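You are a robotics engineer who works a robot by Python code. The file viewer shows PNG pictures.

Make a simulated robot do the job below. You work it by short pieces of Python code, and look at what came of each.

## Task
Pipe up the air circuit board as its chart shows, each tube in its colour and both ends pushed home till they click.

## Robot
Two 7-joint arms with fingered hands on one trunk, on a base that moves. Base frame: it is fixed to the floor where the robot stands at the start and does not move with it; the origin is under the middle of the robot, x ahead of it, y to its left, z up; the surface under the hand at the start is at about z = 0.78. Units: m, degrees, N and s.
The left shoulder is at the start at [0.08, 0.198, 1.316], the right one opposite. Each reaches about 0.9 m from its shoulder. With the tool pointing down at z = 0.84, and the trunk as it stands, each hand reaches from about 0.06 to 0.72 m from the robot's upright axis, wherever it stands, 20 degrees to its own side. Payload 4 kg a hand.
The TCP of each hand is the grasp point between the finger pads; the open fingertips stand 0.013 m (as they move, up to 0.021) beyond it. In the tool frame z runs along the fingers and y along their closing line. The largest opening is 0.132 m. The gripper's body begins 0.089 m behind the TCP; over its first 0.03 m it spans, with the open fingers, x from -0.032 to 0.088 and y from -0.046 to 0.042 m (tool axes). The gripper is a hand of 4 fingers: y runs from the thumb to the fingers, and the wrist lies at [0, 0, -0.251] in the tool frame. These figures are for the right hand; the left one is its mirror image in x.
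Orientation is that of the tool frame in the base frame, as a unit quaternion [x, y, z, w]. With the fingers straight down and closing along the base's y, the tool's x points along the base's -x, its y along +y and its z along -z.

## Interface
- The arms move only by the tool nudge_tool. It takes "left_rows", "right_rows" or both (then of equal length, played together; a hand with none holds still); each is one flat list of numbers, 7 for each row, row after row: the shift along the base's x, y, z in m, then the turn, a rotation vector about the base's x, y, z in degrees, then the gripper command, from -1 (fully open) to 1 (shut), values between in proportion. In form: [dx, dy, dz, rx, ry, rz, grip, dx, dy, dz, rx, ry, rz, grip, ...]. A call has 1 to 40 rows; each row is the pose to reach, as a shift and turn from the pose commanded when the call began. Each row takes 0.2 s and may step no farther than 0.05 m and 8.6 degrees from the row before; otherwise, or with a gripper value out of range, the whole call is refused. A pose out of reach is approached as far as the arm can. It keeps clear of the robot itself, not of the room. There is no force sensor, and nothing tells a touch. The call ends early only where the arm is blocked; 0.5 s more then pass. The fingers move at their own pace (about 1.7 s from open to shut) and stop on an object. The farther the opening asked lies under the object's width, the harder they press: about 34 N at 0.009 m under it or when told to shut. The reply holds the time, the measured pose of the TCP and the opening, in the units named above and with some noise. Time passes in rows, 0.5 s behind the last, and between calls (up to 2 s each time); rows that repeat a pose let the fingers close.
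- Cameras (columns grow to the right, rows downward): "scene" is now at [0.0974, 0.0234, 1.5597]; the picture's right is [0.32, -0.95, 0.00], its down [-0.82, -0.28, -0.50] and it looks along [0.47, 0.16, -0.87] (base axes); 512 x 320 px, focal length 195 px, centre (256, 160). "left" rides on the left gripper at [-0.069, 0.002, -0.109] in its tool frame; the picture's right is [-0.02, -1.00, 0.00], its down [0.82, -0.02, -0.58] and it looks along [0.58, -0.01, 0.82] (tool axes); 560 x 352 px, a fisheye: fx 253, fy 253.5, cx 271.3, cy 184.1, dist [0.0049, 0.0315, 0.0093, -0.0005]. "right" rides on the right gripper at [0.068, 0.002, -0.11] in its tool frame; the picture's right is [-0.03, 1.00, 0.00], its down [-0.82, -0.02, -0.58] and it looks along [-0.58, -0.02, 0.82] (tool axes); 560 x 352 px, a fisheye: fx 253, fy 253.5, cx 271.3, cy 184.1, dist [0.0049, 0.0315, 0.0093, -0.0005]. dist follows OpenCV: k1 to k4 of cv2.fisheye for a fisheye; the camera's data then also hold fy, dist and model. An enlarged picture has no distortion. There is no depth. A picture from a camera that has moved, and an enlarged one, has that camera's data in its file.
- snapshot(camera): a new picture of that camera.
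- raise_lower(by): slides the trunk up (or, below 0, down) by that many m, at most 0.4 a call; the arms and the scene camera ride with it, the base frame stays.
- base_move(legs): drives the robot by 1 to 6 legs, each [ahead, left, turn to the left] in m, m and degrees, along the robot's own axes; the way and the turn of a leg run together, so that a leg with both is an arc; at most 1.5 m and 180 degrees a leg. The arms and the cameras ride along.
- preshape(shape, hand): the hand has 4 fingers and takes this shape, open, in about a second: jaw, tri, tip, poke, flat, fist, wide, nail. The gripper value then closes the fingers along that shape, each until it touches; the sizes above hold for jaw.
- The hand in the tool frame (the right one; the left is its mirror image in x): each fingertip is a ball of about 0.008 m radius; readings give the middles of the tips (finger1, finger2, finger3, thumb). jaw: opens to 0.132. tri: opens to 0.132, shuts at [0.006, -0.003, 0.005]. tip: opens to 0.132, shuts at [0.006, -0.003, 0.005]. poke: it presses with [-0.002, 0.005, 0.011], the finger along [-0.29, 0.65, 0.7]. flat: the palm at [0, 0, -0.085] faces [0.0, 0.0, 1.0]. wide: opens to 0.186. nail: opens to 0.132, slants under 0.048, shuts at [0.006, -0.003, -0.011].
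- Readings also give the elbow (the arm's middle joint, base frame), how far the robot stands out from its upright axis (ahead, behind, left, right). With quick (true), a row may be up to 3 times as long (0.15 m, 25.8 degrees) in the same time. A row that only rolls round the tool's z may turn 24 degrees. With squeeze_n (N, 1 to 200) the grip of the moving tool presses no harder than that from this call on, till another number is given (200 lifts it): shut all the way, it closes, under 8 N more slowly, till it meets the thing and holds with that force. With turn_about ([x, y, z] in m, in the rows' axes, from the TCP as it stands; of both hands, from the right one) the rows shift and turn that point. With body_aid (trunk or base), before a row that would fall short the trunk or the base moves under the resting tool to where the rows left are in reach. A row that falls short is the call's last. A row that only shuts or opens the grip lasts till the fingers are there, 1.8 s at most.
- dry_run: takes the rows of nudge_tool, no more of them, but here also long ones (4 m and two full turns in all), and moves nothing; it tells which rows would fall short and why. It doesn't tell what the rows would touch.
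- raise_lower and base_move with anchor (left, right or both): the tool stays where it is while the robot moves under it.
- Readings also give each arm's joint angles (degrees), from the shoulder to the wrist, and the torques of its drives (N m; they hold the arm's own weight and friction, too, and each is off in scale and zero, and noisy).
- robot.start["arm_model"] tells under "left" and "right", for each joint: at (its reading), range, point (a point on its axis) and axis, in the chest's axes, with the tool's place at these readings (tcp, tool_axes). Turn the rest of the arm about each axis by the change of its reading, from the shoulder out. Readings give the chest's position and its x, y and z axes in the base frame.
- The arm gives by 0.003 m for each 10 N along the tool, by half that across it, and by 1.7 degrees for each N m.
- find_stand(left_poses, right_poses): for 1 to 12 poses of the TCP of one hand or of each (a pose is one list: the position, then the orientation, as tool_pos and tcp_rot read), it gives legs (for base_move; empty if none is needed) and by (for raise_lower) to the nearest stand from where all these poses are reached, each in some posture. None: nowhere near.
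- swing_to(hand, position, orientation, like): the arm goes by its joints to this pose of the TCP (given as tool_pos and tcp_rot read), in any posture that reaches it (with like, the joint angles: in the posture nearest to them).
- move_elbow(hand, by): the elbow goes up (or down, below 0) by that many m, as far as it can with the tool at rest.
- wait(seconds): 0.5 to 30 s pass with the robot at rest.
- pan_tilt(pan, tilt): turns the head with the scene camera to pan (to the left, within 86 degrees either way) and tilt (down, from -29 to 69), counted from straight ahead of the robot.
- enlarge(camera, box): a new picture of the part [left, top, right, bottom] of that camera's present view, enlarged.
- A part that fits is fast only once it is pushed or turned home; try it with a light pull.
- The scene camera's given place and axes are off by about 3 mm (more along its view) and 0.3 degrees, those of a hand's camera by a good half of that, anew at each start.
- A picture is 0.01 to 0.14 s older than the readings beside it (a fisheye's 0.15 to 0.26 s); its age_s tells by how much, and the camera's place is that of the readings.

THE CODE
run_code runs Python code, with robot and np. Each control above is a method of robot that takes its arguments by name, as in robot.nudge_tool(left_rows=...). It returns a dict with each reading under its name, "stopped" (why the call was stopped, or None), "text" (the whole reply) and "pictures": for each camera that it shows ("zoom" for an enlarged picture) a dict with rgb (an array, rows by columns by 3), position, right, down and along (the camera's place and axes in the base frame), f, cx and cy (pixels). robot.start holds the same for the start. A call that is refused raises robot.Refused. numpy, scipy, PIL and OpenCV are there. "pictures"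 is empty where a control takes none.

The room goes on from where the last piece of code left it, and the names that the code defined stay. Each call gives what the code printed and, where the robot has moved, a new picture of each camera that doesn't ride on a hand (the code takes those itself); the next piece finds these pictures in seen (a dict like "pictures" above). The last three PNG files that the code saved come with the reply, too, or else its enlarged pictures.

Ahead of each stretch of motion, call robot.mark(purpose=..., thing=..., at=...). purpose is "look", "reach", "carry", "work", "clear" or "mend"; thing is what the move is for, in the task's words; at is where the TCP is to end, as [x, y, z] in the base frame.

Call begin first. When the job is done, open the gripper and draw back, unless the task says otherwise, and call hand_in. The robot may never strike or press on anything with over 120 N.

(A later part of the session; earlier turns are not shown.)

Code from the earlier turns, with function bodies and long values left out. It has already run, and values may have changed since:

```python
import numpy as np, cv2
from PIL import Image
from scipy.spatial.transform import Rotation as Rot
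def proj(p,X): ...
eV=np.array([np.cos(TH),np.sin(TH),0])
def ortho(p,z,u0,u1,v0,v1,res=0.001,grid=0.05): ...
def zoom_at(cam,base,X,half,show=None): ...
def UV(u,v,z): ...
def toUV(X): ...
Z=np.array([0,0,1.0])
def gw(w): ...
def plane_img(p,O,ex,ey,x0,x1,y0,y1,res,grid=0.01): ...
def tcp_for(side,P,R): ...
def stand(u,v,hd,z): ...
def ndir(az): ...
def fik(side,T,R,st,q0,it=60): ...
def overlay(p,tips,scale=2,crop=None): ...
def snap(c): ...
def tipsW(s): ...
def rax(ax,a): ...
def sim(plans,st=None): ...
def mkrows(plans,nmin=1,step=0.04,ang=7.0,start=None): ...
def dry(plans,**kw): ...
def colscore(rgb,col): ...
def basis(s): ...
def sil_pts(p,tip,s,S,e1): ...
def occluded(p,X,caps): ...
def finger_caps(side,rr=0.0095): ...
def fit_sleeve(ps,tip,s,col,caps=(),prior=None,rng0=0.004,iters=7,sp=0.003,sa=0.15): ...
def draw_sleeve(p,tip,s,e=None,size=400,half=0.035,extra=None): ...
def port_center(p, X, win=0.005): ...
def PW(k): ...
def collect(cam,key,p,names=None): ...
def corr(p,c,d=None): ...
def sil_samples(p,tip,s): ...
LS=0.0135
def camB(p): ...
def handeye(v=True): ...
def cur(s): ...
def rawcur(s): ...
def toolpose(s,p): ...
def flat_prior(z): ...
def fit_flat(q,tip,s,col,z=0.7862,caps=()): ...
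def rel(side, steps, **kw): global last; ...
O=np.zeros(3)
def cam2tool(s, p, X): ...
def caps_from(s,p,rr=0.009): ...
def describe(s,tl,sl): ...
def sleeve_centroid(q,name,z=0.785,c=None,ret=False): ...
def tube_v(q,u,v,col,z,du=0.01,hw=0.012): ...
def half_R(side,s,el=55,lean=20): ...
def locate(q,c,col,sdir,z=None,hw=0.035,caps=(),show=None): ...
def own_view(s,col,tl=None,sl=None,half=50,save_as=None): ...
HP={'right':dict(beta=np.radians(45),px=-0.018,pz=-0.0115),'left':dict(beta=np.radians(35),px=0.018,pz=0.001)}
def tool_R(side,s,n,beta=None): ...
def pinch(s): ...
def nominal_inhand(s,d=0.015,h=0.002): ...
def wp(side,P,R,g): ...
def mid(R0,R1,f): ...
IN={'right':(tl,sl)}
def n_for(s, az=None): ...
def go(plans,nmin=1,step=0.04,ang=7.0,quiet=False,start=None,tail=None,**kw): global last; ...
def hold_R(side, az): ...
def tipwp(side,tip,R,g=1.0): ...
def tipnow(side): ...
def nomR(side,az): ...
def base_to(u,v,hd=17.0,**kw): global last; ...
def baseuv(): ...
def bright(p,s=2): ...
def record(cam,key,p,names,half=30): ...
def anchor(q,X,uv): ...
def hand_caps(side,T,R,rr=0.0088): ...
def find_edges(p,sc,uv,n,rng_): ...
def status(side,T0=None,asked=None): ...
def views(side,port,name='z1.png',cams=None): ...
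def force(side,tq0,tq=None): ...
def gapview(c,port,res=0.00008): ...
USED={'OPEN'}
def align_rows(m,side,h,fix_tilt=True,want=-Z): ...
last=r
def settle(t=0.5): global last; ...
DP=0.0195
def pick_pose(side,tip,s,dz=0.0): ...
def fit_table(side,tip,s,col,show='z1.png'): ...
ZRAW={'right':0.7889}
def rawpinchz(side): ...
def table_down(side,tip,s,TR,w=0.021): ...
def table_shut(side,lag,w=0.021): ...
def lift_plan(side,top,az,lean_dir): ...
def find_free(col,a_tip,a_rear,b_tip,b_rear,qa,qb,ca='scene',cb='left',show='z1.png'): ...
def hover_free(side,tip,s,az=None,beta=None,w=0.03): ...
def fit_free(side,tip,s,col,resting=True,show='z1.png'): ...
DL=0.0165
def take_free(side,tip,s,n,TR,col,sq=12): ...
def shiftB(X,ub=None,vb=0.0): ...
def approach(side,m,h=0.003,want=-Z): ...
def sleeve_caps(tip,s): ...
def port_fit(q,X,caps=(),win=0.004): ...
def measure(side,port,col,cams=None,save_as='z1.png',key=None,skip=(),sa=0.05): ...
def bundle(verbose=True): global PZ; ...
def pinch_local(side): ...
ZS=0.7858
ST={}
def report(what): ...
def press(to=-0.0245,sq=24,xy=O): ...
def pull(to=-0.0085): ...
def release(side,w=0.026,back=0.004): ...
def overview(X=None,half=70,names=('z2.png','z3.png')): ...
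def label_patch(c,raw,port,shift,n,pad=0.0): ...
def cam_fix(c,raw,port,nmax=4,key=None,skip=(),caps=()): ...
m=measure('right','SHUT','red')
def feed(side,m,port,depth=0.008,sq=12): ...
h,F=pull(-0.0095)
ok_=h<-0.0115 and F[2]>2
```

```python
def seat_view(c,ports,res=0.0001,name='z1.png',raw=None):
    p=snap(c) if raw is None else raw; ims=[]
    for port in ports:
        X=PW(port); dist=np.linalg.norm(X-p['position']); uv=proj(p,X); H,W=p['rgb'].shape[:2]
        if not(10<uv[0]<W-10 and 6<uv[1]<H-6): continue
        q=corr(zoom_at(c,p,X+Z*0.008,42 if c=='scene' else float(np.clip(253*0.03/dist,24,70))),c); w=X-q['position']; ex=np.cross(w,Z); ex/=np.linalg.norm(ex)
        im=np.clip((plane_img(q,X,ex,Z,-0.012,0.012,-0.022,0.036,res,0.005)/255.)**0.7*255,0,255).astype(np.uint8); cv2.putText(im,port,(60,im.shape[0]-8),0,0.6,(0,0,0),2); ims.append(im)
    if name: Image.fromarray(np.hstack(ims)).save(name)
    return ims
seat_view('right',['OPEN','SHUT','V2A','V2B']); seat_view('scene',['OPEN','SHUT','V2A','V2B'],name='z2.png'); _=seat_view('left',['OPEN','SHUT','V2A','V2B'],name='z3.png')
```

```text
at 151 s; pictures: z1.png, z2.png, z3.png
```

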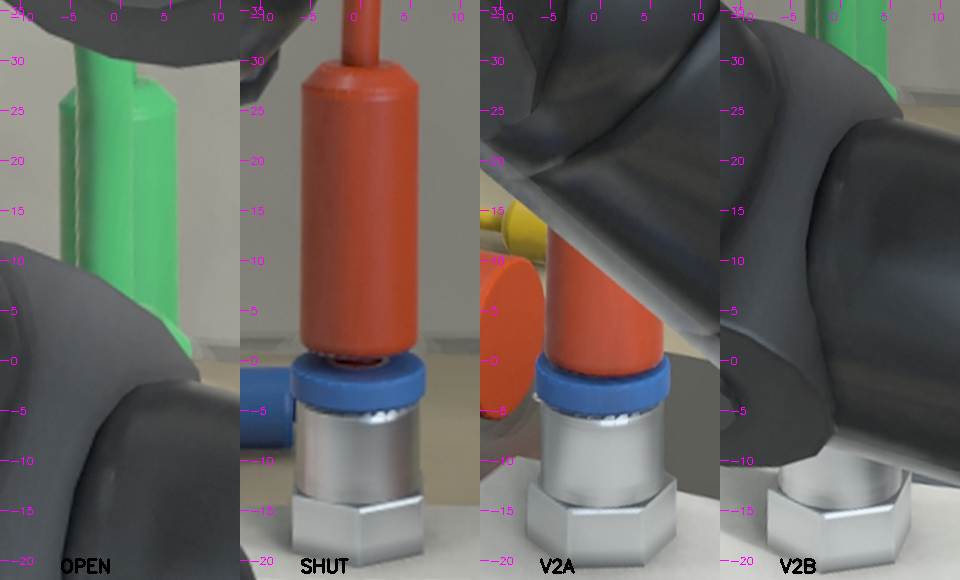

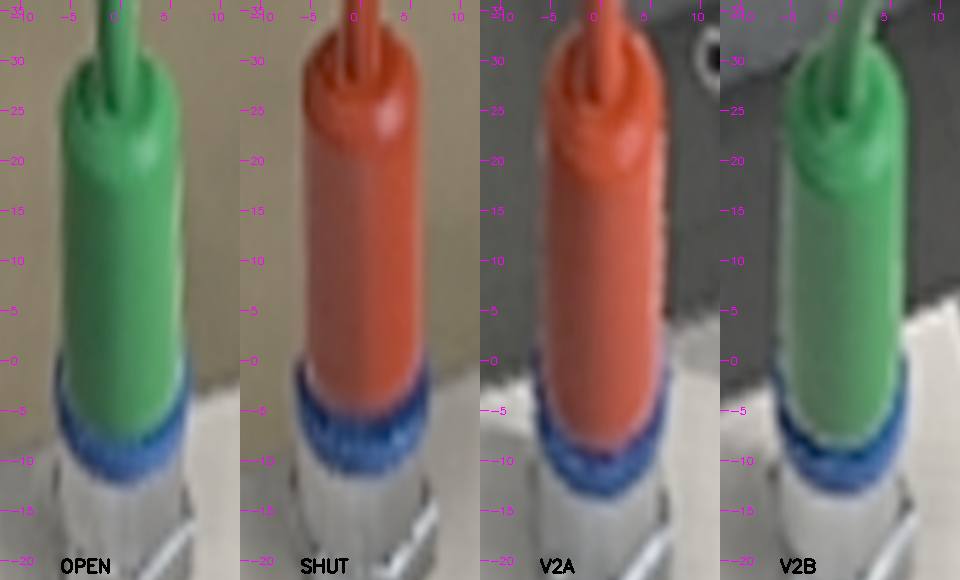

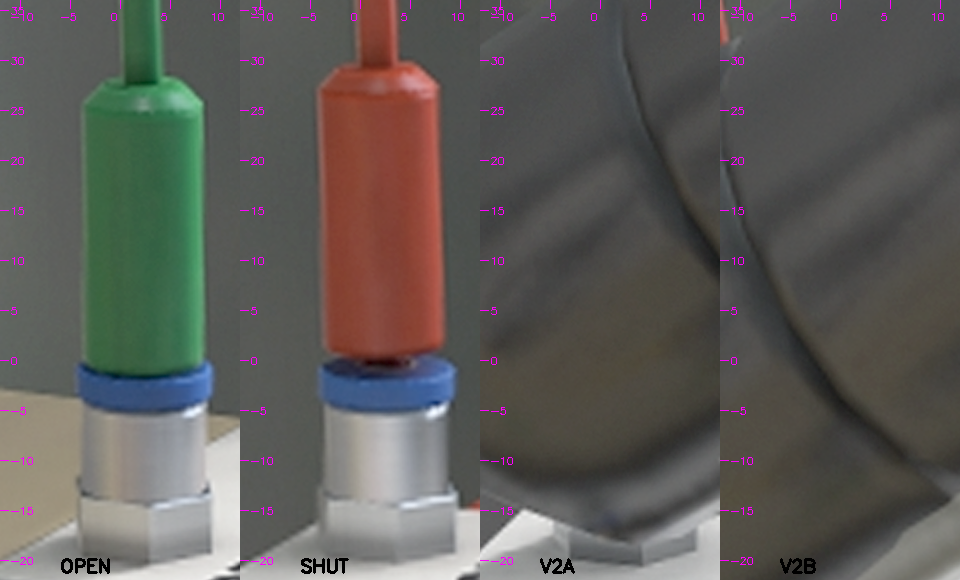

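```python
RR=nomR('right',-90); Pm=PW('SHUT')+Z*(0.0015+0.018)+ndir(-90)*0.001
robot.mark(purpose='mend',thing='red tube end in JAWS SHUT',at=list(tcp_for('right',Pm,RR).round(3)))
plan={'right':[wp('right',Pm+Z*0.045+ndir(-80)*0.08,RR,gw(0.024)),wp('right',Pm+Z*0.02+ndir(-88)*0.024,RR,gw(0.024))]}
if dry(plan):
    r=go(plan,step=0.025); settle()
    p=snap('right'); T,R=toolpose('right',p); q=corr(zoom_at('right',p,Pm,60),'right'); t0=PW('SHUT')+Z*(0.0015-LS)
    tip,s,info=fit_sleeve([q],t0,-Z,'red',caps=hand_caps('right',T,R),rng0=0.003,prior=lambda t,s: np.repeat(np.concatenate([(t-t0)/0.0015,(s+Z)/0.005]),10))
    print((toUV(tip-t0)*1000).round(1),info['n'],toUV(T-cur('right')[0]).round(4)); Image.fromarray(draw_sleeve(q,tip,s,info['obs'][0][3],520,0.04)[::-1,::-1]).save('z1.png')
```

```text
6 rows: every row is in reach
t 153.1 stopped None base [0.1086, -0.3323, 16.0] chest z 1.2558
  right uv [0.5944 0.5745 0.855 ] w 0.0228 q [4.4, -13.8, 36.3, 92.3, 158.4, 89.5, 56.7]
[ 0.9  0.  -0.2] [36] [ 0.0007 -0.0006  0.0003]
at 154 s; pictures: scene, z1.png
```

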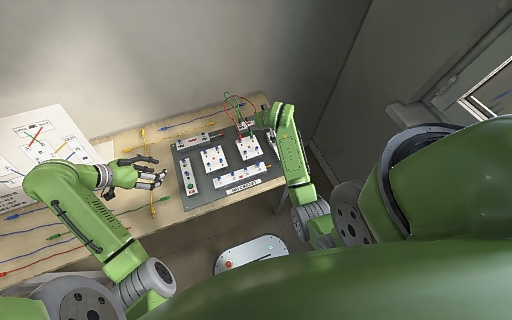

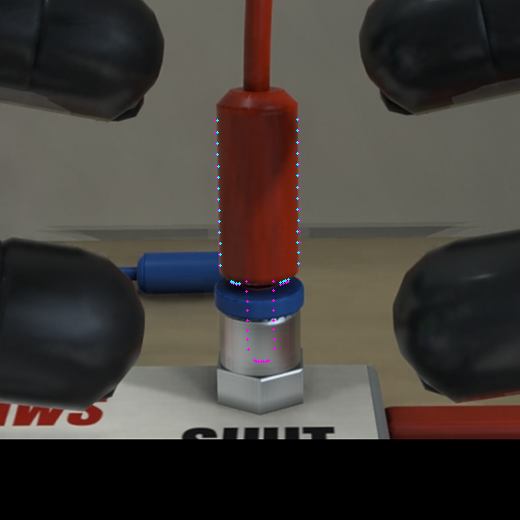

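```python
P=tip-s*(LS+0.018)+ndir(-90)*0.0005
r=go({'right':[wp('right',P,RR,gw(0.022))]},nmin=4,start={'right':(T,R)},tail={'right':1.0},squeeze_n=22,quiet=True); settle()
ims=seat_view('right',['SHUT'],name=None)+seat_view('left',['SHUT'],name=None)
ST.update(tq0=last['right_joint torques'],T0=cur('right')[0].copy(),h0=-0.012,cmd=-0.012,side='right',port='SHUT'); print(last['right_fingertips'])
robot.mark(purpose='work',thing='light pull on the red tube end in JAWS SHUT',at=list(cur('right')[0].round(3)))
h,F=pull(-0.005); settle(); report('settled')
ims+=seat_view('right',['SHUT'],name=None)+seat_view('left',['SHUT'],name=None); Image.fromarray(np.hstack(ims)).save('z1.png')
```

```text
[[0.0172, 0.0037, -0.0112], [-0.0183, 0.0083, -0.0116], [-0.0181, -0.0112, -0.0115], [0.0177, -0.0063, -0.011]]
pulled tip -11.9 mm (commanded -5.0) drift [-1.9 -1.2] force [-0.3  1.4  7.6] tips [0.0037, 0.0093, -0.0112, -0.0063] None
settled tip -11.9 mm (commanded -5.0) drift [-2.  -1.1] force [-0.8  1.7  7.5] tips [0.0037, 0.0093, -0.0112, -0.0063] None
at 159 s; pictures: scene, z1.png
```

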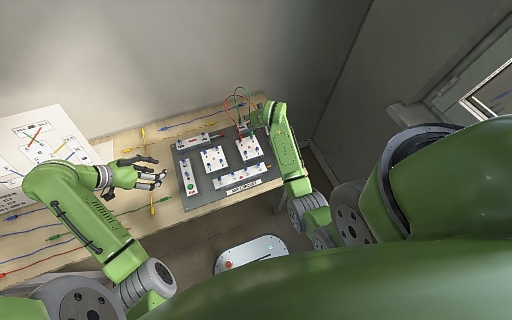

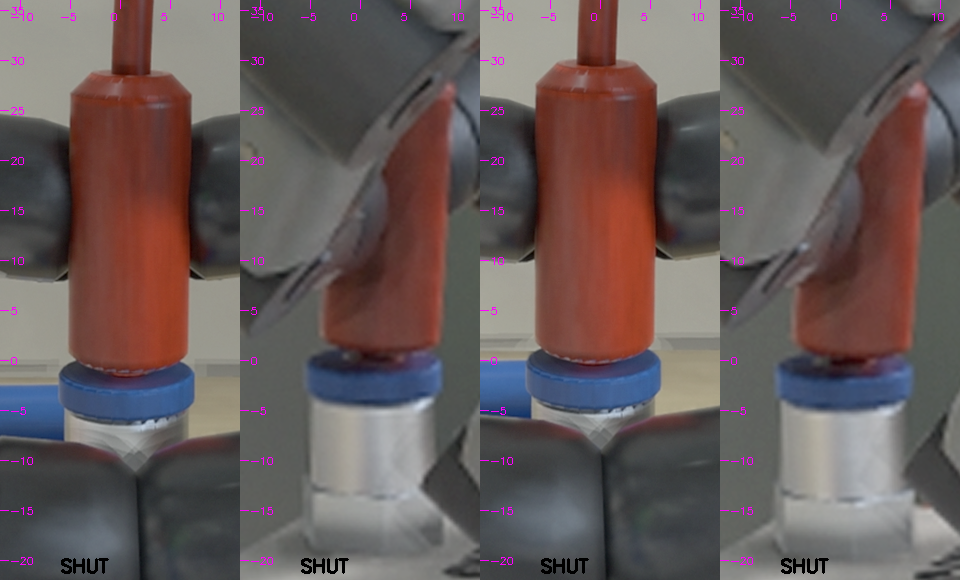

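```python
rel('right',[(Z*0.002,1.0),(Z*0.004,1.0)]); ST['cmd']=-0.001; settle(); report('pulled')
Image.fromarray(np.hstack(seat_view('right',['SHUT'],name=None)+seat_view('left',['SHUT'],name=None))).save('z1.png')
```

```text
pulled tip -0.7 mm (commanded -1.0) drift [-1.4  1.4] force [-1.4 -3.6  1.2] tips [0.0052, 0.0032, -0.0063, -0.0054] None
at 160 s; pictures: scene, z1.png
```

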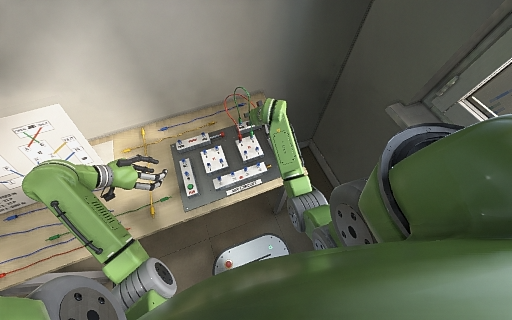

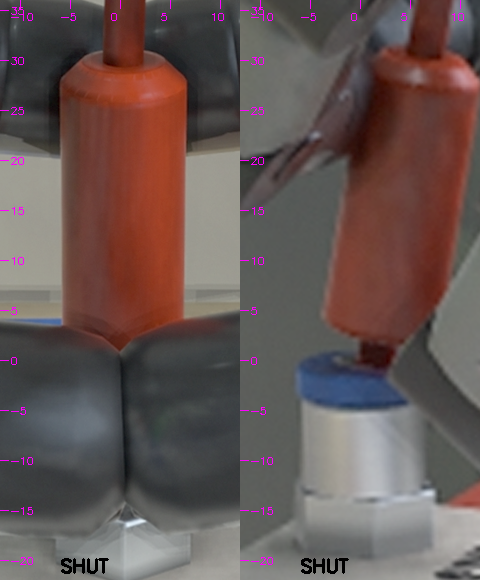

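```python
robot.mark(purpose='mend',thing='red tube end in JAWS SHUT',at=list((cur('right')[0]-Z*0.01).round(3)))
rel('right',[(O,gw(0.024))]); settle()
Image.fromarray(np.hstack(seat_view('right',['SHUT'],name=None)+seat_view('left',['SHUT','OPEN'],name=None))).save('z1.png'); print(toUV(pinch('right')-PW('SHUT')).round(4))
```

```text
[0.0001 0.0019 0.0276]
at 162 s; pictures: scene, z1.png
```

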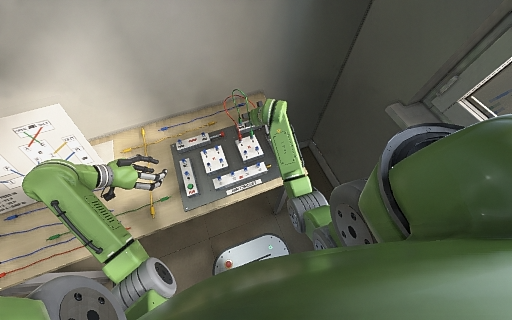

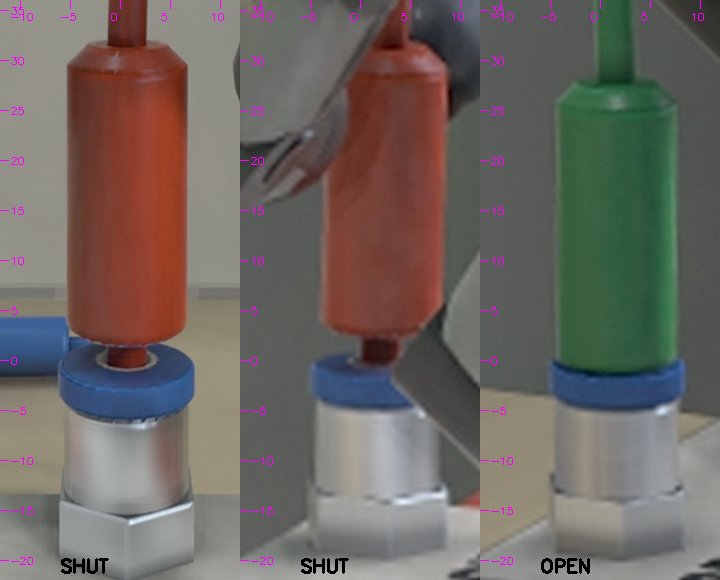

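```python
T,R=cur('right'); t0=PW('SHUT')+Z*(0.0034-LS); IN['right']=(R.inv().apply(t0-T),R.inv().apply(-Z))
def sleeve_caps(tip,s): return [(tip-s*t,0.0027) for t in np.arange(0.001,0.014,0.0015)]+[(tip-s*t,0.0068) for t in np.arange(0.017,0.04,0.003)]
p=snap('right'); T,R=toolpose('right',p); q=corr(zoom_at('right',p,t0+Z*0.028,60),'right')
tip,s,info=fit_sleeve([q],t0,-Z,'red',caps=hand_caps('right',T,R),rng0=0.003,prior=lambda t,s: np.repeat(np.concatenate([(t-t0)/0.0015,(s+Z)/0.005]),10))
print((toUV(tip-t0)*1000).round(1),info['n'],'pinch by camera',(toUV(T+R.apply(pinch_local('right'))-PW('SHUT'))*1000).round(1),'by reading',(toUV(pinch('right')-PW('SHUT'))*1000).round(1),last['right_fingertips'])
pL=snap('left'); q=corr(zoom_at('left',pL,t0+Z*0.03,28),'left'); im=overlay(q,tipsW('right'),2)[::-1,::-1]; Image.fromarray(np.clip((im/255.)**0.7*255,0,255).astype(np.uint8)).save('z1.png')
```

```text
[ 0.7  0.2 -0.2] [37] pinch by camera [-0.3  2.1 28.7] by reading [ 0.1  1.9 27.6] [[0.0178, 0.021, -0.0111], [-0.0181, 0.0197, -0.0109], [-0.0171, -0.0199, -0.0105], [0.0183, -0.0195, -0.0108]]
at 162 s; pictures: z1.png
```

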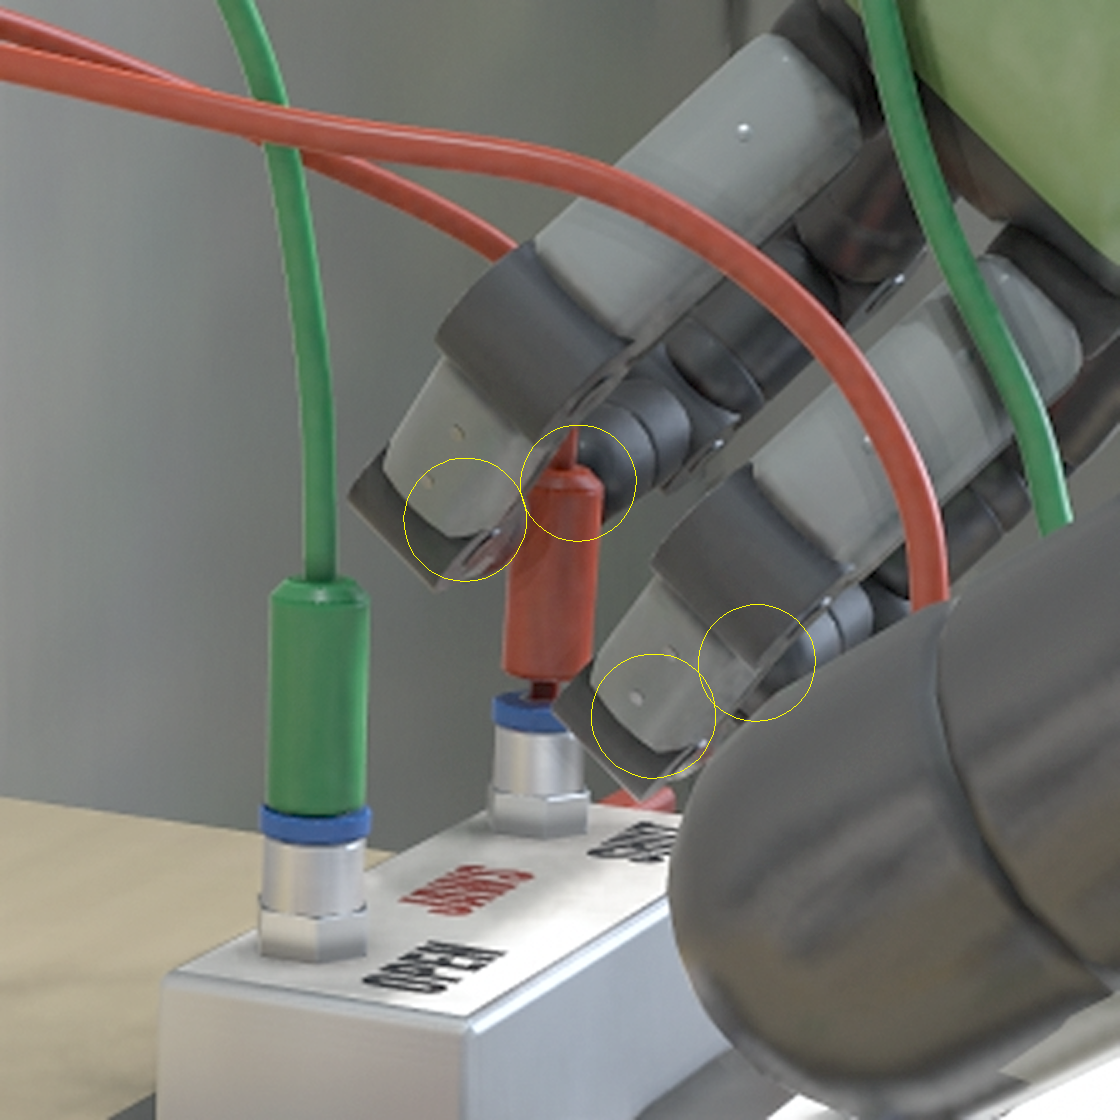

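```python
sh=UV(0.0008,-0.0045,-0.0062)
rel('right',[(sh*np.array([1,1,0.5]),gw(0.022)),(sh,gw(0.022)),(sh,1.0)],squeeze_n=24); settle(); print((toUV(pinch('right')-PW('SHUT'))*1000).round(1),last['right_fingertips'])
ims=seat_view('right',['SHUT'],name=None)
ST.update(tq0=last['right_joint torques'],T0=cur('right')[0].copy(),h0=-0.010,cmd=-0.010,side='right',port='SHUT')
robot.mark(purpose='work',thing='red tube end into JAWS SHUT',at=list((cur('right')[0]-Z*0.0035).round(3)))
press(-0.0255,24); settle(); report('settled')
ims+=seat_view('right',['SHUT'],name=None)+seat_view('left',['SHUT'],name=None); Image.fromarray(np.hstack(ims)).save('z1.png')
```

```text
[-0.4 -2.5 21.6] [[0.0181, 0.0035, -0.0104], [-0.0179, 0.0105, -0.0122], [-0.018, -0.011, -0.0119], [0.0177, -0.0064, -0.0111]]
pressed tip -15.4 mm (commanded -25.5) drift [0.3 1.5] force [ -0.    0.3 -14.6] tips [0.0035, 0.0105, -0.011, -0.0064] None
settled tip -15.4 mm (commanded -25.5) drift [0.3 1.5] force [ -0.1  -1.3 -13.4] tips [0.0035, 0.0105, -0.011, -0.0064] None
at 167 s; pictures: scene, z1.png
```

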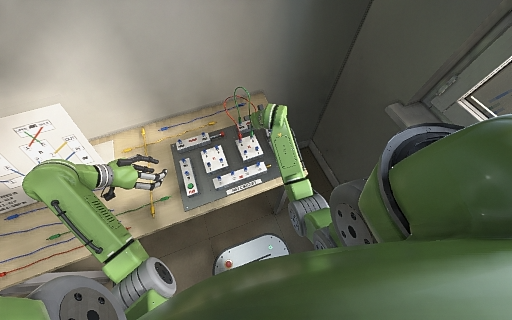

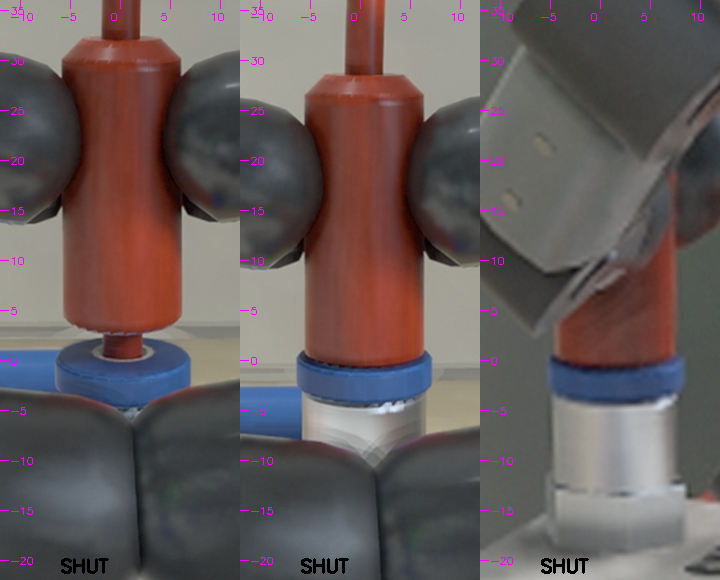

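```python
h,F=pull(-0.0118)
Image.fromarray(np.hstack(seat_view('right',['SHUT'],name=None)+seat_view('left',['SHUT','OPEN'],name=None))).save('z1.png')
```

```text
pulled tip -14.3 mm (commanded -11.8) drift [0.7 0.8] force [ 1.7 -1.7  6.1] tips [0.0035, 0.0106, -0.0124, -0.0064] None
at 168 s; pictures: scene, z1.png
```

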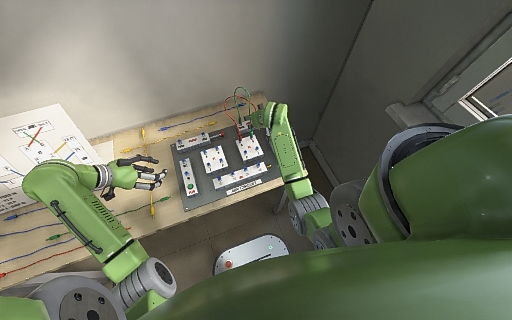

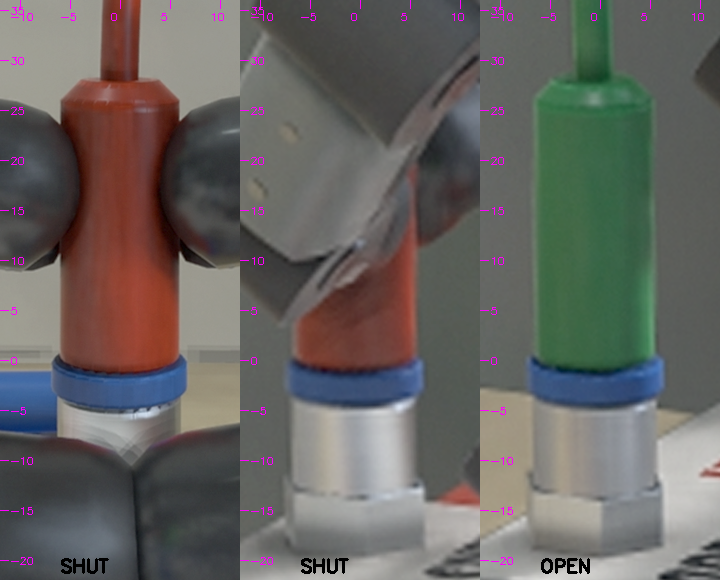

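```python
robot.mark(purpose='clear',thing='red tube end in JAWS SHUT',at=list(tcp_for('right',UV(0.60,0.46,0.90),nomR('right',-92)).round(3)))
release('right',0.022,0.003); T,R=cur('right')
planF={'right':[(T+Z*0.022+ndir(-85)*0.025,R,gw(0.026)),(T+Z*0.045+ndir(-80)*0.08,R,gw(0.026)),wp('right',UV(0.60,0.455,0.90),nomR('right',-95),gw(0.022))]}
if dry(planF,step=0.03): r=go(planF,step=0.03)
Image.fromarray(np.hstack(seat_view('right',['SHUT'],name=None)+seat_view('left',['SHUT','OPEN'],name=None))).save('z1.png')
robot.mark(purpose='reach',thing='yellow tube, far end',at=list(UV(0.109,0.765,0.795).round(3)))
r=base_to(0.05,0.03); print(baseuv())
S=snap('scene'); z=corr(zoom_at('scene',S,UV(0.14,0.75,ZS),42),'scene'); Image.fromarray(ortho(z,0.7798,0.0,0.3,0.66,0.84,0.0003,0.02)).save('z2.png')
tipP,sP=locate(z,(0.109,0.763),'yellow',eV)
```

```text
8 rows: every row is in reach
t 171.5 stopped None base [0.1087, -0.3323, 16.1] chest z 1.2572
  right uv [0.5993 0.447  0.882 ] w 0.0231 q [5.8, -38.0, 39.3, 117.9, 153.9, 94.3, 58.5]
t 173.7 stopped None base [0.0443, -0.0443, 15.5] chest z 1.2562
  left uv [-0.1146  0.5008  0.9118] w 0.0351 q [23.5, -30.1, 69.5, 77.5, 94.2, -139.9, -106.1]
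  right uv [0.3074 0.4803 0.8808] w 0.0231 q [5.8, -38.0, 39.3, 117.8, 153.9, 94.4, 58.5]
[0.05606733 0.02795414]
sleeve tip [0.1103 0.7881 0.7858] az 89.9 [51] 0.0 area 367
at 174 s; pictures: scene, z1.png, z2.png
```

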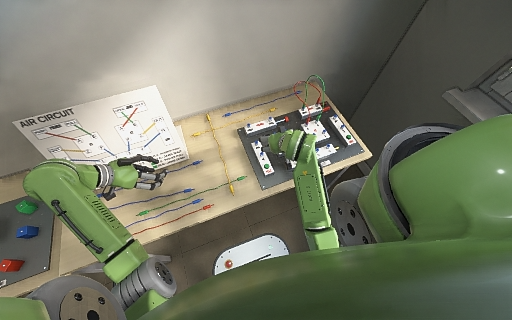

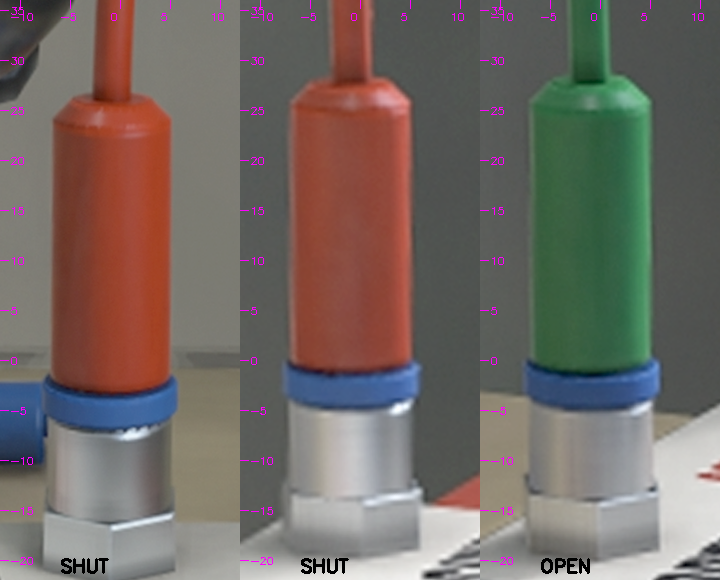

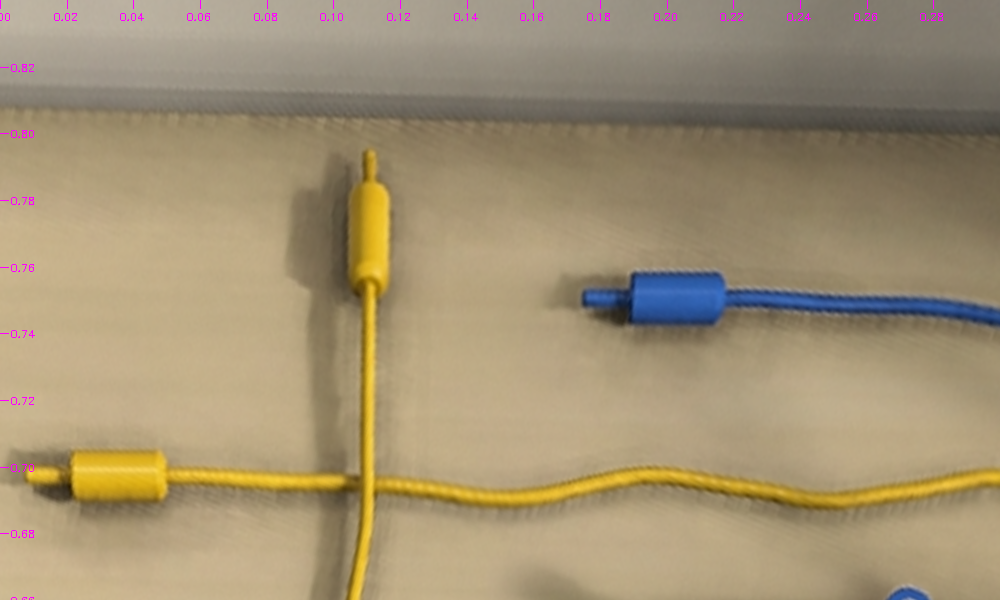

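```python
HP['right']['py']=0.0004
T1,R1=pick_pose('right',tipP,sP,0.022); T,R=cur('right')
def roll_mid(R0,R1,f,sign):
    # orientation part way from R0 to R1, going round the tool's axis in the given sense
    z0,z1=R0.apply([0,0,1]),R1.apply([0,0,1]); ax=np.cross(z0,z1); A=Rot.from_rotvec(ax/max(np.linalg.norm(ax),1e-9)*np.arccos(np.clip(z0@z1,-1,1)))
    a=((A*R0).inv()*R1).as_rotvec()[2]
    if a*sign<0: a+=2*np.pi*sign
    return Rot.from_rotvec(A.as_rotvec()*f)*R0*Rot.from_rotvec([0,0,a*f])
for sg in (1,-1):
    plan={'right':[(UV(0.24,0.57,0.915),roll_mid(R,R1,0.36,sg),gw(0.022)),(UV(0.14,0.68,0.885),roll_mid(R,R1,0.78,sg),gw(0.022)),(T1+Z*0.015-eV*0.015,R1,gw(0.022)),(T1,R1,gw(0.022))]}
    print(sg,toUV(plan['right'][0][1].apply([1,0,0])).round(2)); dry(plan,ang=8); sim(plan)
```

```text
1 [-0.92 -0.26 -0.29]
25 rows: right hand would fall short: row 14, 15, 16, 17, 18, 19, 20, 21, 22, 23, 24, 25 (row 14: joint 7 at its end (1 is at the shoulder); short by 0.007 m and 3.0 degrees; another posture of the arm reaches the last pose; with body_aid the robot looks for a place from which the rows are in reach)
right 28 [11, 12, 14, 15, 16, 17, 18, 19, 20, 21, 22, 22, 16, 8, -1, -1, -1, -1, -1, -1, -1, -1, -1, -1, -1, -1, -1, -1] [-20.  34.  -9.  71. 147.  57. 172.]
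-1 [ 0.89 -0.36 -0.3 ]
26 rows: every row is in reach
right 29 [11, 13, 14, 16, 17, 18, 19, 20, 20, 21, 21, 22, 22, 23, 23, 23, 23, 23, 23, 23, 22, 22, 21, 20, 19, 19, 18, 17, 17] [-20.  22.  19.  52. 147.  54. -79.]
at 174 s; pictures: scene
```

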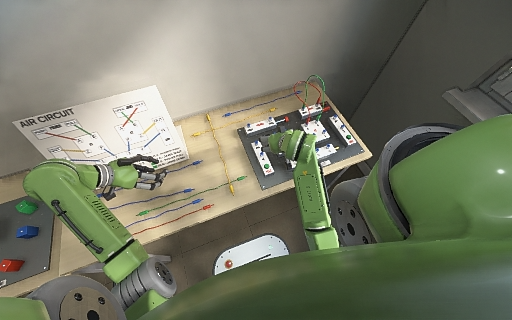

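```python
r=go(plan,ang=8); settle(); print(toUV(r['right_elbow']).round(3))
tipP,sP,TR,info=fit_table('right',tipP,sP,'yellow')
```

```text
t 180.1 stopped None base [0.0443, -0.0441, 15.5] chest z 1.257
  right uv [0.1067 0.7774 0.8187] w 0.0231 q [-20.1, 18.6, 27.0, 46.8, 147.2, 53.1, -79.0]
[0.199 0.292 1.004]
sleeve tip [0.109  0.7895 0.7858] az 89.5 [55] 0.03 [-0.16] cam-reading [-0.  -1.1 -0.3]
at 181 s; pictures: scene, z1.png
```

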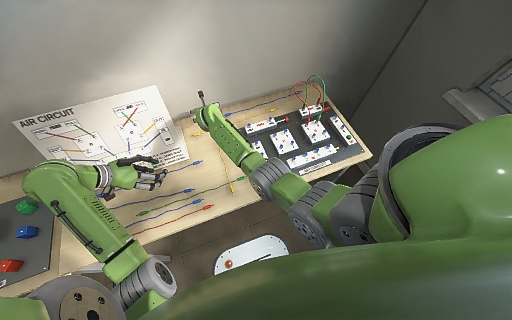

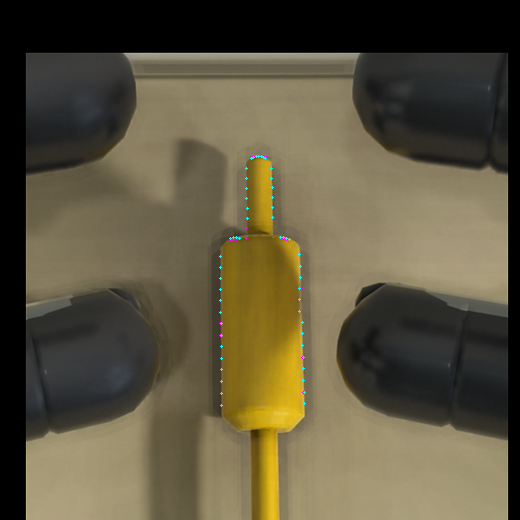

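```python
def table_down(side,tip,s,TR,w=0.022,over=0.003):
    T1,R1=pick_pose(side,tip,s); T,R=TR; ST['tq0']=last[side+'_joint torques']
    dzp=ZRAW[side]-over-rawpinchz(side)
    P0=T+R.apply(pinch_local(side)); P1=T1+R1.apply(pinch_local(side)); P1[2]=P0[2]+dzp; T1=tcp_for(side,P1,R1)
    sh=T1-T; rv=np.degrees((R1*R.inv()).as_rotvec()); xy=sh*np.array([1,1,0]); Tr0=cur(side)[0].copy()
    rel(side,[(xy*a+Z*sh[2]*b,rv*a,gw(w)) for a,b in ((0.6,0.28),(1,0.58),(1,0.8),(1,0.92),(1,1))])
    err=cur(side)[0]-Tr0-sh; F=force(side,ST['tq0'])
    print('down: pinch raw z %.4f'%rawpinchz(side),'err',(toUV(err)*1000).round(1),'force',F,'tips',[t[1] for t in last[side+'_fingertips']],last['stopped'])
    return rawpinchz(side)-ZRAW[side],F
def table_grip(side,col,ease_=0.0016,w=0.022):
    rel(side,[(Z*ease_,gw(w)),(Z*ease_,1.0)],squeeze_n=5); print('shut: pinch raw z %.4f'%rawpinchz(side),'tips',[t[1] for t in last[side+'_fingertips']])
    robot.mark(purpose='carry',thing=col+' tube',at=list((cur(side)[0]+Z*0.02).round(3)))
    rel(side,[(Z*0.004,1.0),(Z*0.012,1.0),(Z*0.02,1.0)]); print('tips',[t[1] for t in last[side+'_fingertips']])
    IN[side]=own_view(side,col,*nominal_inhand(side,DP,0.003)[:2],half=60,save_as='z1.png')[:2]
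dz,F=table_down('right',tipP,sP,TR)
if dz<0.0007: table_grip('right','yellow')
```

```text
down: pinch raw z 0.7887 err [0.2 0.7 2.9] force [-0.6  6.4 -8.3] tips [0.0193, 0.0197, -0.0188, -0.0187] None
shut: pinch raw z 0.7891 tips [0.0056, 0.0117, -0.0125, -0.0076]
tips [0.0056, 0.0117, -0.0121, -0.0076]
right d=18.7 below=4.3 y=-0.1 pitch=0.1 yaw=0.3 [28] 0.17 [-0.05]
at 185 s; pictures: scene, z1.png
```

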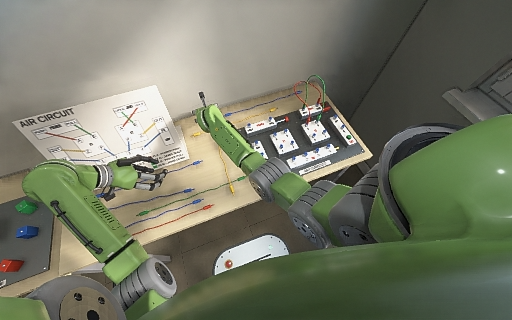

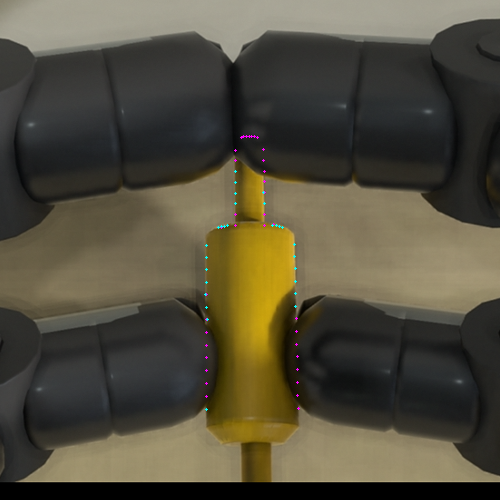

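```python
T,R=cur('right'); Ri=nomR('right',-92)
plan={'right':[wp('right',UV(0.165,0.695,0.895),roll_mid(R,Ri,0.3,1),1.0),wp('right',UV(0.245,0.59,0.98),roll_mid(R,Ri,0.68,1),1.0),wp('right',UV(0.285,0.49,1.035),Ri,1.0)]}
ok=dry(plan,step=0.025,ang=7); sim(plan)
if ok:
    robot.mark(purpose='carry',thing='yellow tube',at=list(plan['right'][-1][0].round(3)))
    r=go(plan,step=0.025,ang=7); settle()
    IN['right']=own_view('right','yellow',*IN['right'],half=60)[:2]
    pL=snap('left'); S=snap('scene'); zSs=zoom_at('scene',S,UV(0.14,0.43,0.86),60,'z1.png')
    Image.fromarray(cv2.resize(pL['rgb'].astype(np.uint8),None,fx=2,fy=2)).save('z2.png')
```

```text
28 rows: every row is in reach
right 28 [17, 16, 16, 16, 16, 16, 16, 16, 16, 17, 18, 18, 19, 20, 20, 21, 22, 22, 23, 24, 26, 27, 29, 29, 28, 27, 26, 27] [  3. -29.  55. 120. 132. 135.  37.]
t 191.0 stopped None base [0.0443, -0.0441, 15.5] chest z 1.2562
  right uv [0.287  0.487  1.0152] w 0.002 q [3.2, -33.3, 60.2, 117.3, 134.4, 131.7, 39.8]
right d=19.4 below=4.8 y=-0.0 pitch=-3.0 yaw=-1.8 [28] 0.17 [-0.07]
at 192 s; pictures: scene, z1.png, z2.png
```

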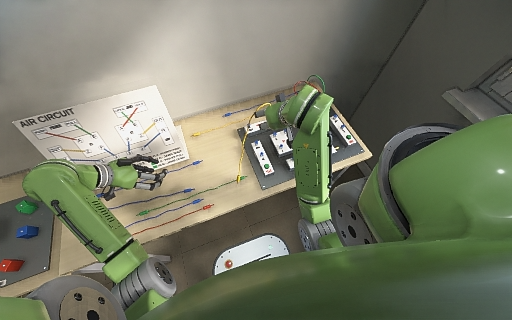

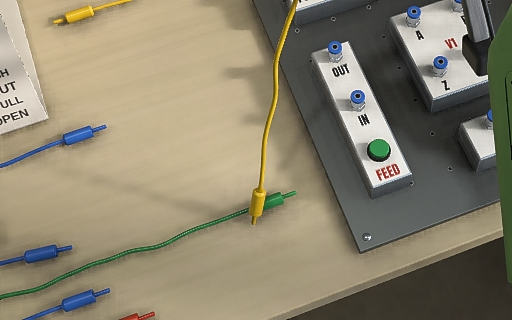

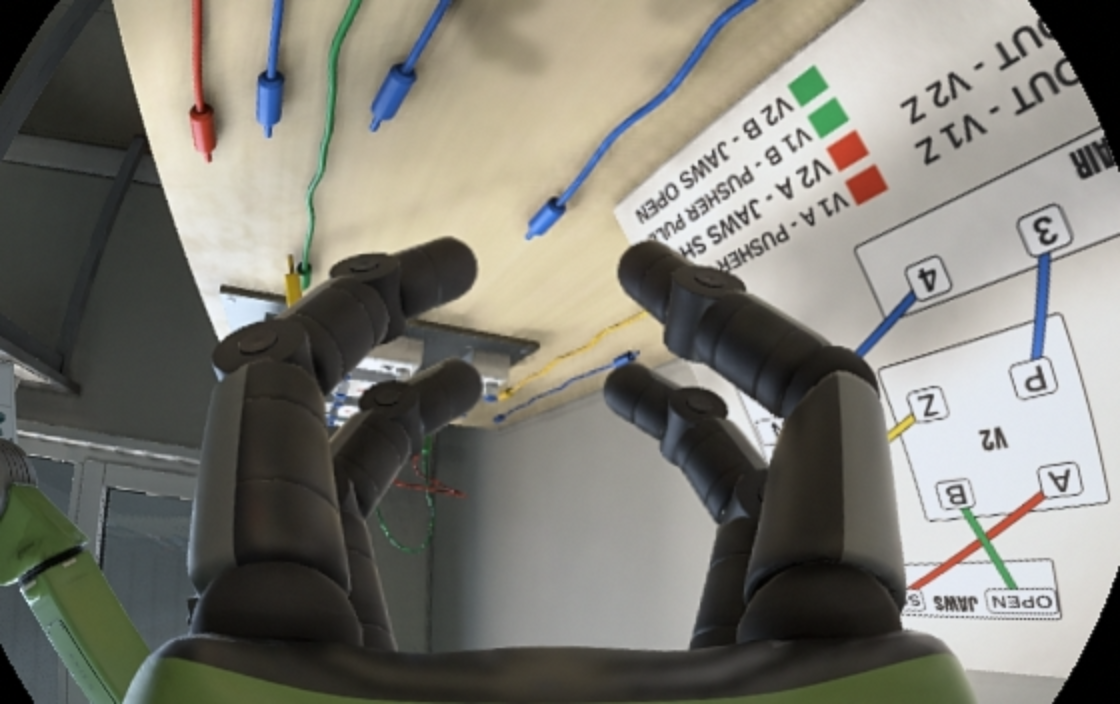

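```python
tipL,sL=find_free('yellow',(254,224),(260,189),(145,127.5),(147.5,154),zSs,pL,show='z2.png')
plan,nL=hover_free('left',tipL,sL); dry(plan,step=0.03,ang=6); sim(plan)
```

```text
free end [0.1213 0.4061 0.7805] [-0.363 -0.295 -0.884] [51, 53] 0.24 tri res [0.0006 0.0006]
tool dir [ 0.14  0.11 -0.98] n [-0.69 -0.56  0.47]
12 rows: every row is in reach
left 9 [24, 26, 28, 30, 31, 30, 28, 28, 28] [ -38.  -21.   55.   83.   53. -136.  -49.]
at 192 s; pictures: scene, z2.png
```

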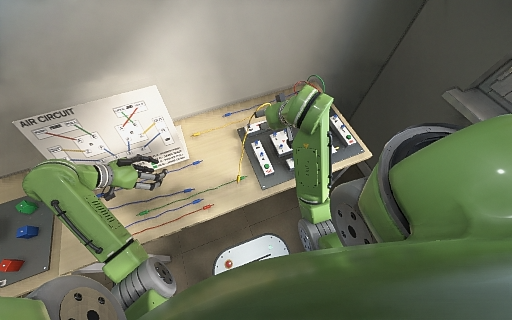

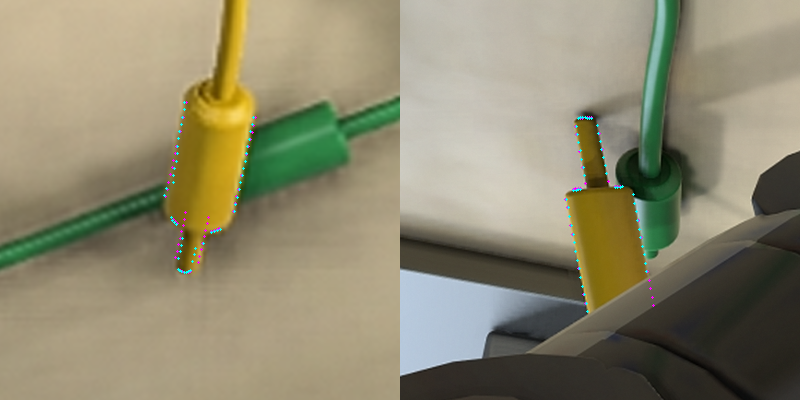

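```python
def take_free(side,tip,s,n,TR,col,sq=12,deep=0.0012):
    P=tip-s*(LS+DL)-n*deep; R1=tool_R(side,s,n)
    r=go({side:[wp(side,P,R1,gw(0.024))]},nmin=4,start={side:TR},tail={side:1.0},squeeze_n=sq,quiet=True); print('tips',[t[1] for t in r[side+'_fingertips']])
    IN[side]=own_view(side,col,*nominal_inhand(side,DL,0)[:2],half=60,save_as='z2.png')[:2]
robot.mark(purpose='reach',thing='yellow tube, free end',at=list(tcp_for('left',tipL-sL*0.03,plan['left'][-1][1]).round(3)))
r=go(plan,step=0.03,ang=6); settle(); s_st=sL.copy(); t_st=tipL.copy()
tipL,sL,TR=fit_free('left',tipL,sL,'yellow')
if np.linalg.norm(tipL-t_st)<0.005 and sL@s_st>0.99:
    s_=(sL+s_st)/np.linalg.norm(sL+s_st); take_free('left',tipL,s_,nL,TR,'yellow')
```

```text
t 194.6 stopped None base [0.0443, -0.0441, 15.5] chest z 1.2542
  left uv [0.1276 0.4124 0.8391] w 0.0281 q [-38.3, -28.4, 67.9, 73.8, 48.9, -130.0, -52.5]
free end [0.1201 0.4059 0.7809] [-0.355 -0.319 -0.879] moved [-1.2 -0.2  0.4] [53] 0.12 [-0.16] cam-reading [-2.6  0.7  0.2]
tips [0.012, 0.0067, -0.006, -0.0115]
left d=19.4 below=2.1 y=-0.4 pitch=4.7 yaw=2.7 [38] 0.25 [-0.01]
at 198 s; pictures: scene, z1.png, z2.png
```

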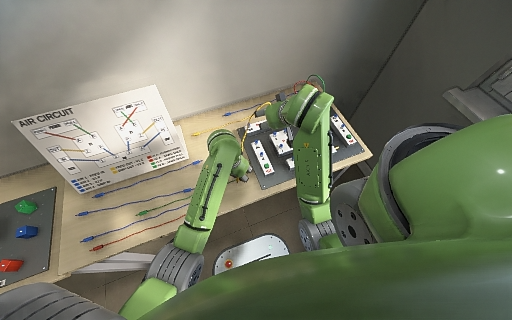

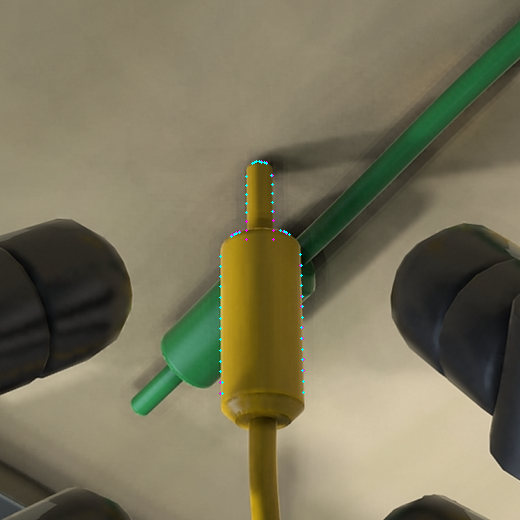

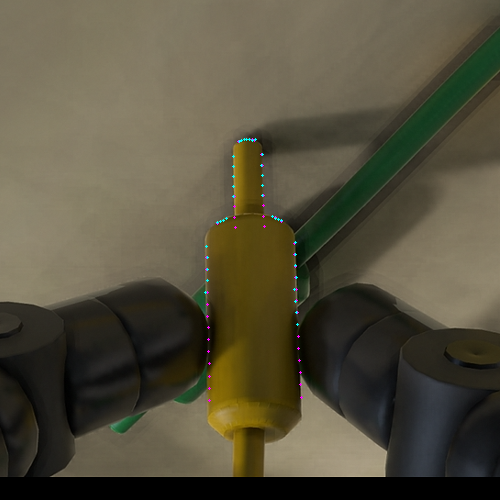

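```python
UB=0.35
T,R=cur('left')
planC={'left':[(T+Z*0.03,R,1.0),tipwp('left',shiftB(UV(0.42,0.42,0.885)),nomR('left',225)),tipwp('left',shiftB(UV(0.505,0.43,0.885)),nomR('left',230))],'right':[tipwp('right',shiftB(UV(0.68,0.455,0.92)),nomR('right',-103))]}
dry(planC,step=0.025,ang=6); sim(planC)
for az in (-95,-100,-105):
    pl_={'right':planC['right']+[tipwp('right',shiftB(PW('GOUT')+Z*0.04),nomR('right',az)),tipwp('right',shiftB(PW('GOUT')-Z*0.027),nomR('right',az))]}
    dry(pl_); sim(pl_)
print(toUV(planC['left'][-1][0]),toUV(planC['right'][-1][0]))
```

```text
11 rows: every row is in reach
left 9 [34, 32, 36, 40, 41, 41, 45, 49, 50] [ -45.  -13.   45.   97.   32. -111.  -48.]
right 9 [29, 27, 25, 24, 22, 20, 17, 16, 15] [ 19. -29.  38. 123. 149. 113.  46.]
9 rows: every row is in reach
right 9 [28, 25, 20, 16, 14, 11, 8, 5, 4] [  9. -23.  25. 109. 160.  85.  58.]
9 rows: every row is in reach
right 9 [28, 25, 20, 16, 16, 16, 13, 10, 9] [  6. -23.  25. 109. 155.  85.  66.]
9 rows: every row is in reach
right 9 [28, 25, 20, 17, 18, 20, 19, 16, 15] [  3. -23.  25. 109. 149.  85.  74.]
[0.21626641 0.46883034 0.93295646] [0.38230814 0.47056869 0.93220557]
at 198 s; pictures: scene
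```

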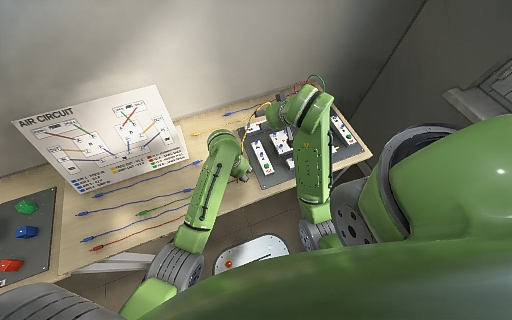

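```python
robot.mark(purpose='carry',thing='yellow tube to V2 Z and GRIP OUT',at=list(tipwp('left',PW('V2Z'),nomR('left',230))[0].round(3)))
r=go(planC,step=0.025,ang=6)
r=base_to(UB,0.0); print(baseuv(),toUV(tipnow('left')).round(3),toUV(tipnow('right')).round(3))
overview(UV(0.56,0.48,0.92),65)
```

```text
t 200.9 stopped None base [0.0443, -0.0441, 15.5] chest z 1.2542
  left uv [0.2152 0.4722 0.9328] w 0.0038 q [-44.5, -23.0, 62.2, 84.6, 28.1, -103.9, -51.3]
  right uv [0.3794 0.4709 0.9349] w 0.0021 q [18.9, -33.4, 44.0, 120.4, 149.0, 111.6, 46.9]
t 211.7 stopped None base [0.1173, -0.3327, 17.4] chest z 1.2545
  left uv [0.4972 0.4537 0.9331] w 0.0038 q [-44.5, -23.0, 62.2, 84.6, 28.1, -103.9, -51.3]
  right uv [0.6614 0.4575 0.934 ] w 0.0021 q [18.9, -33.4, 44.0, 120.4, 149.0, 111.6, 46.9]
[0.35272712 0.00567111] [0.493 0.442 0.885] [0.665 0.469 0.92 ]
at 212 s; pictures: scene, z2.png, z3.png
```

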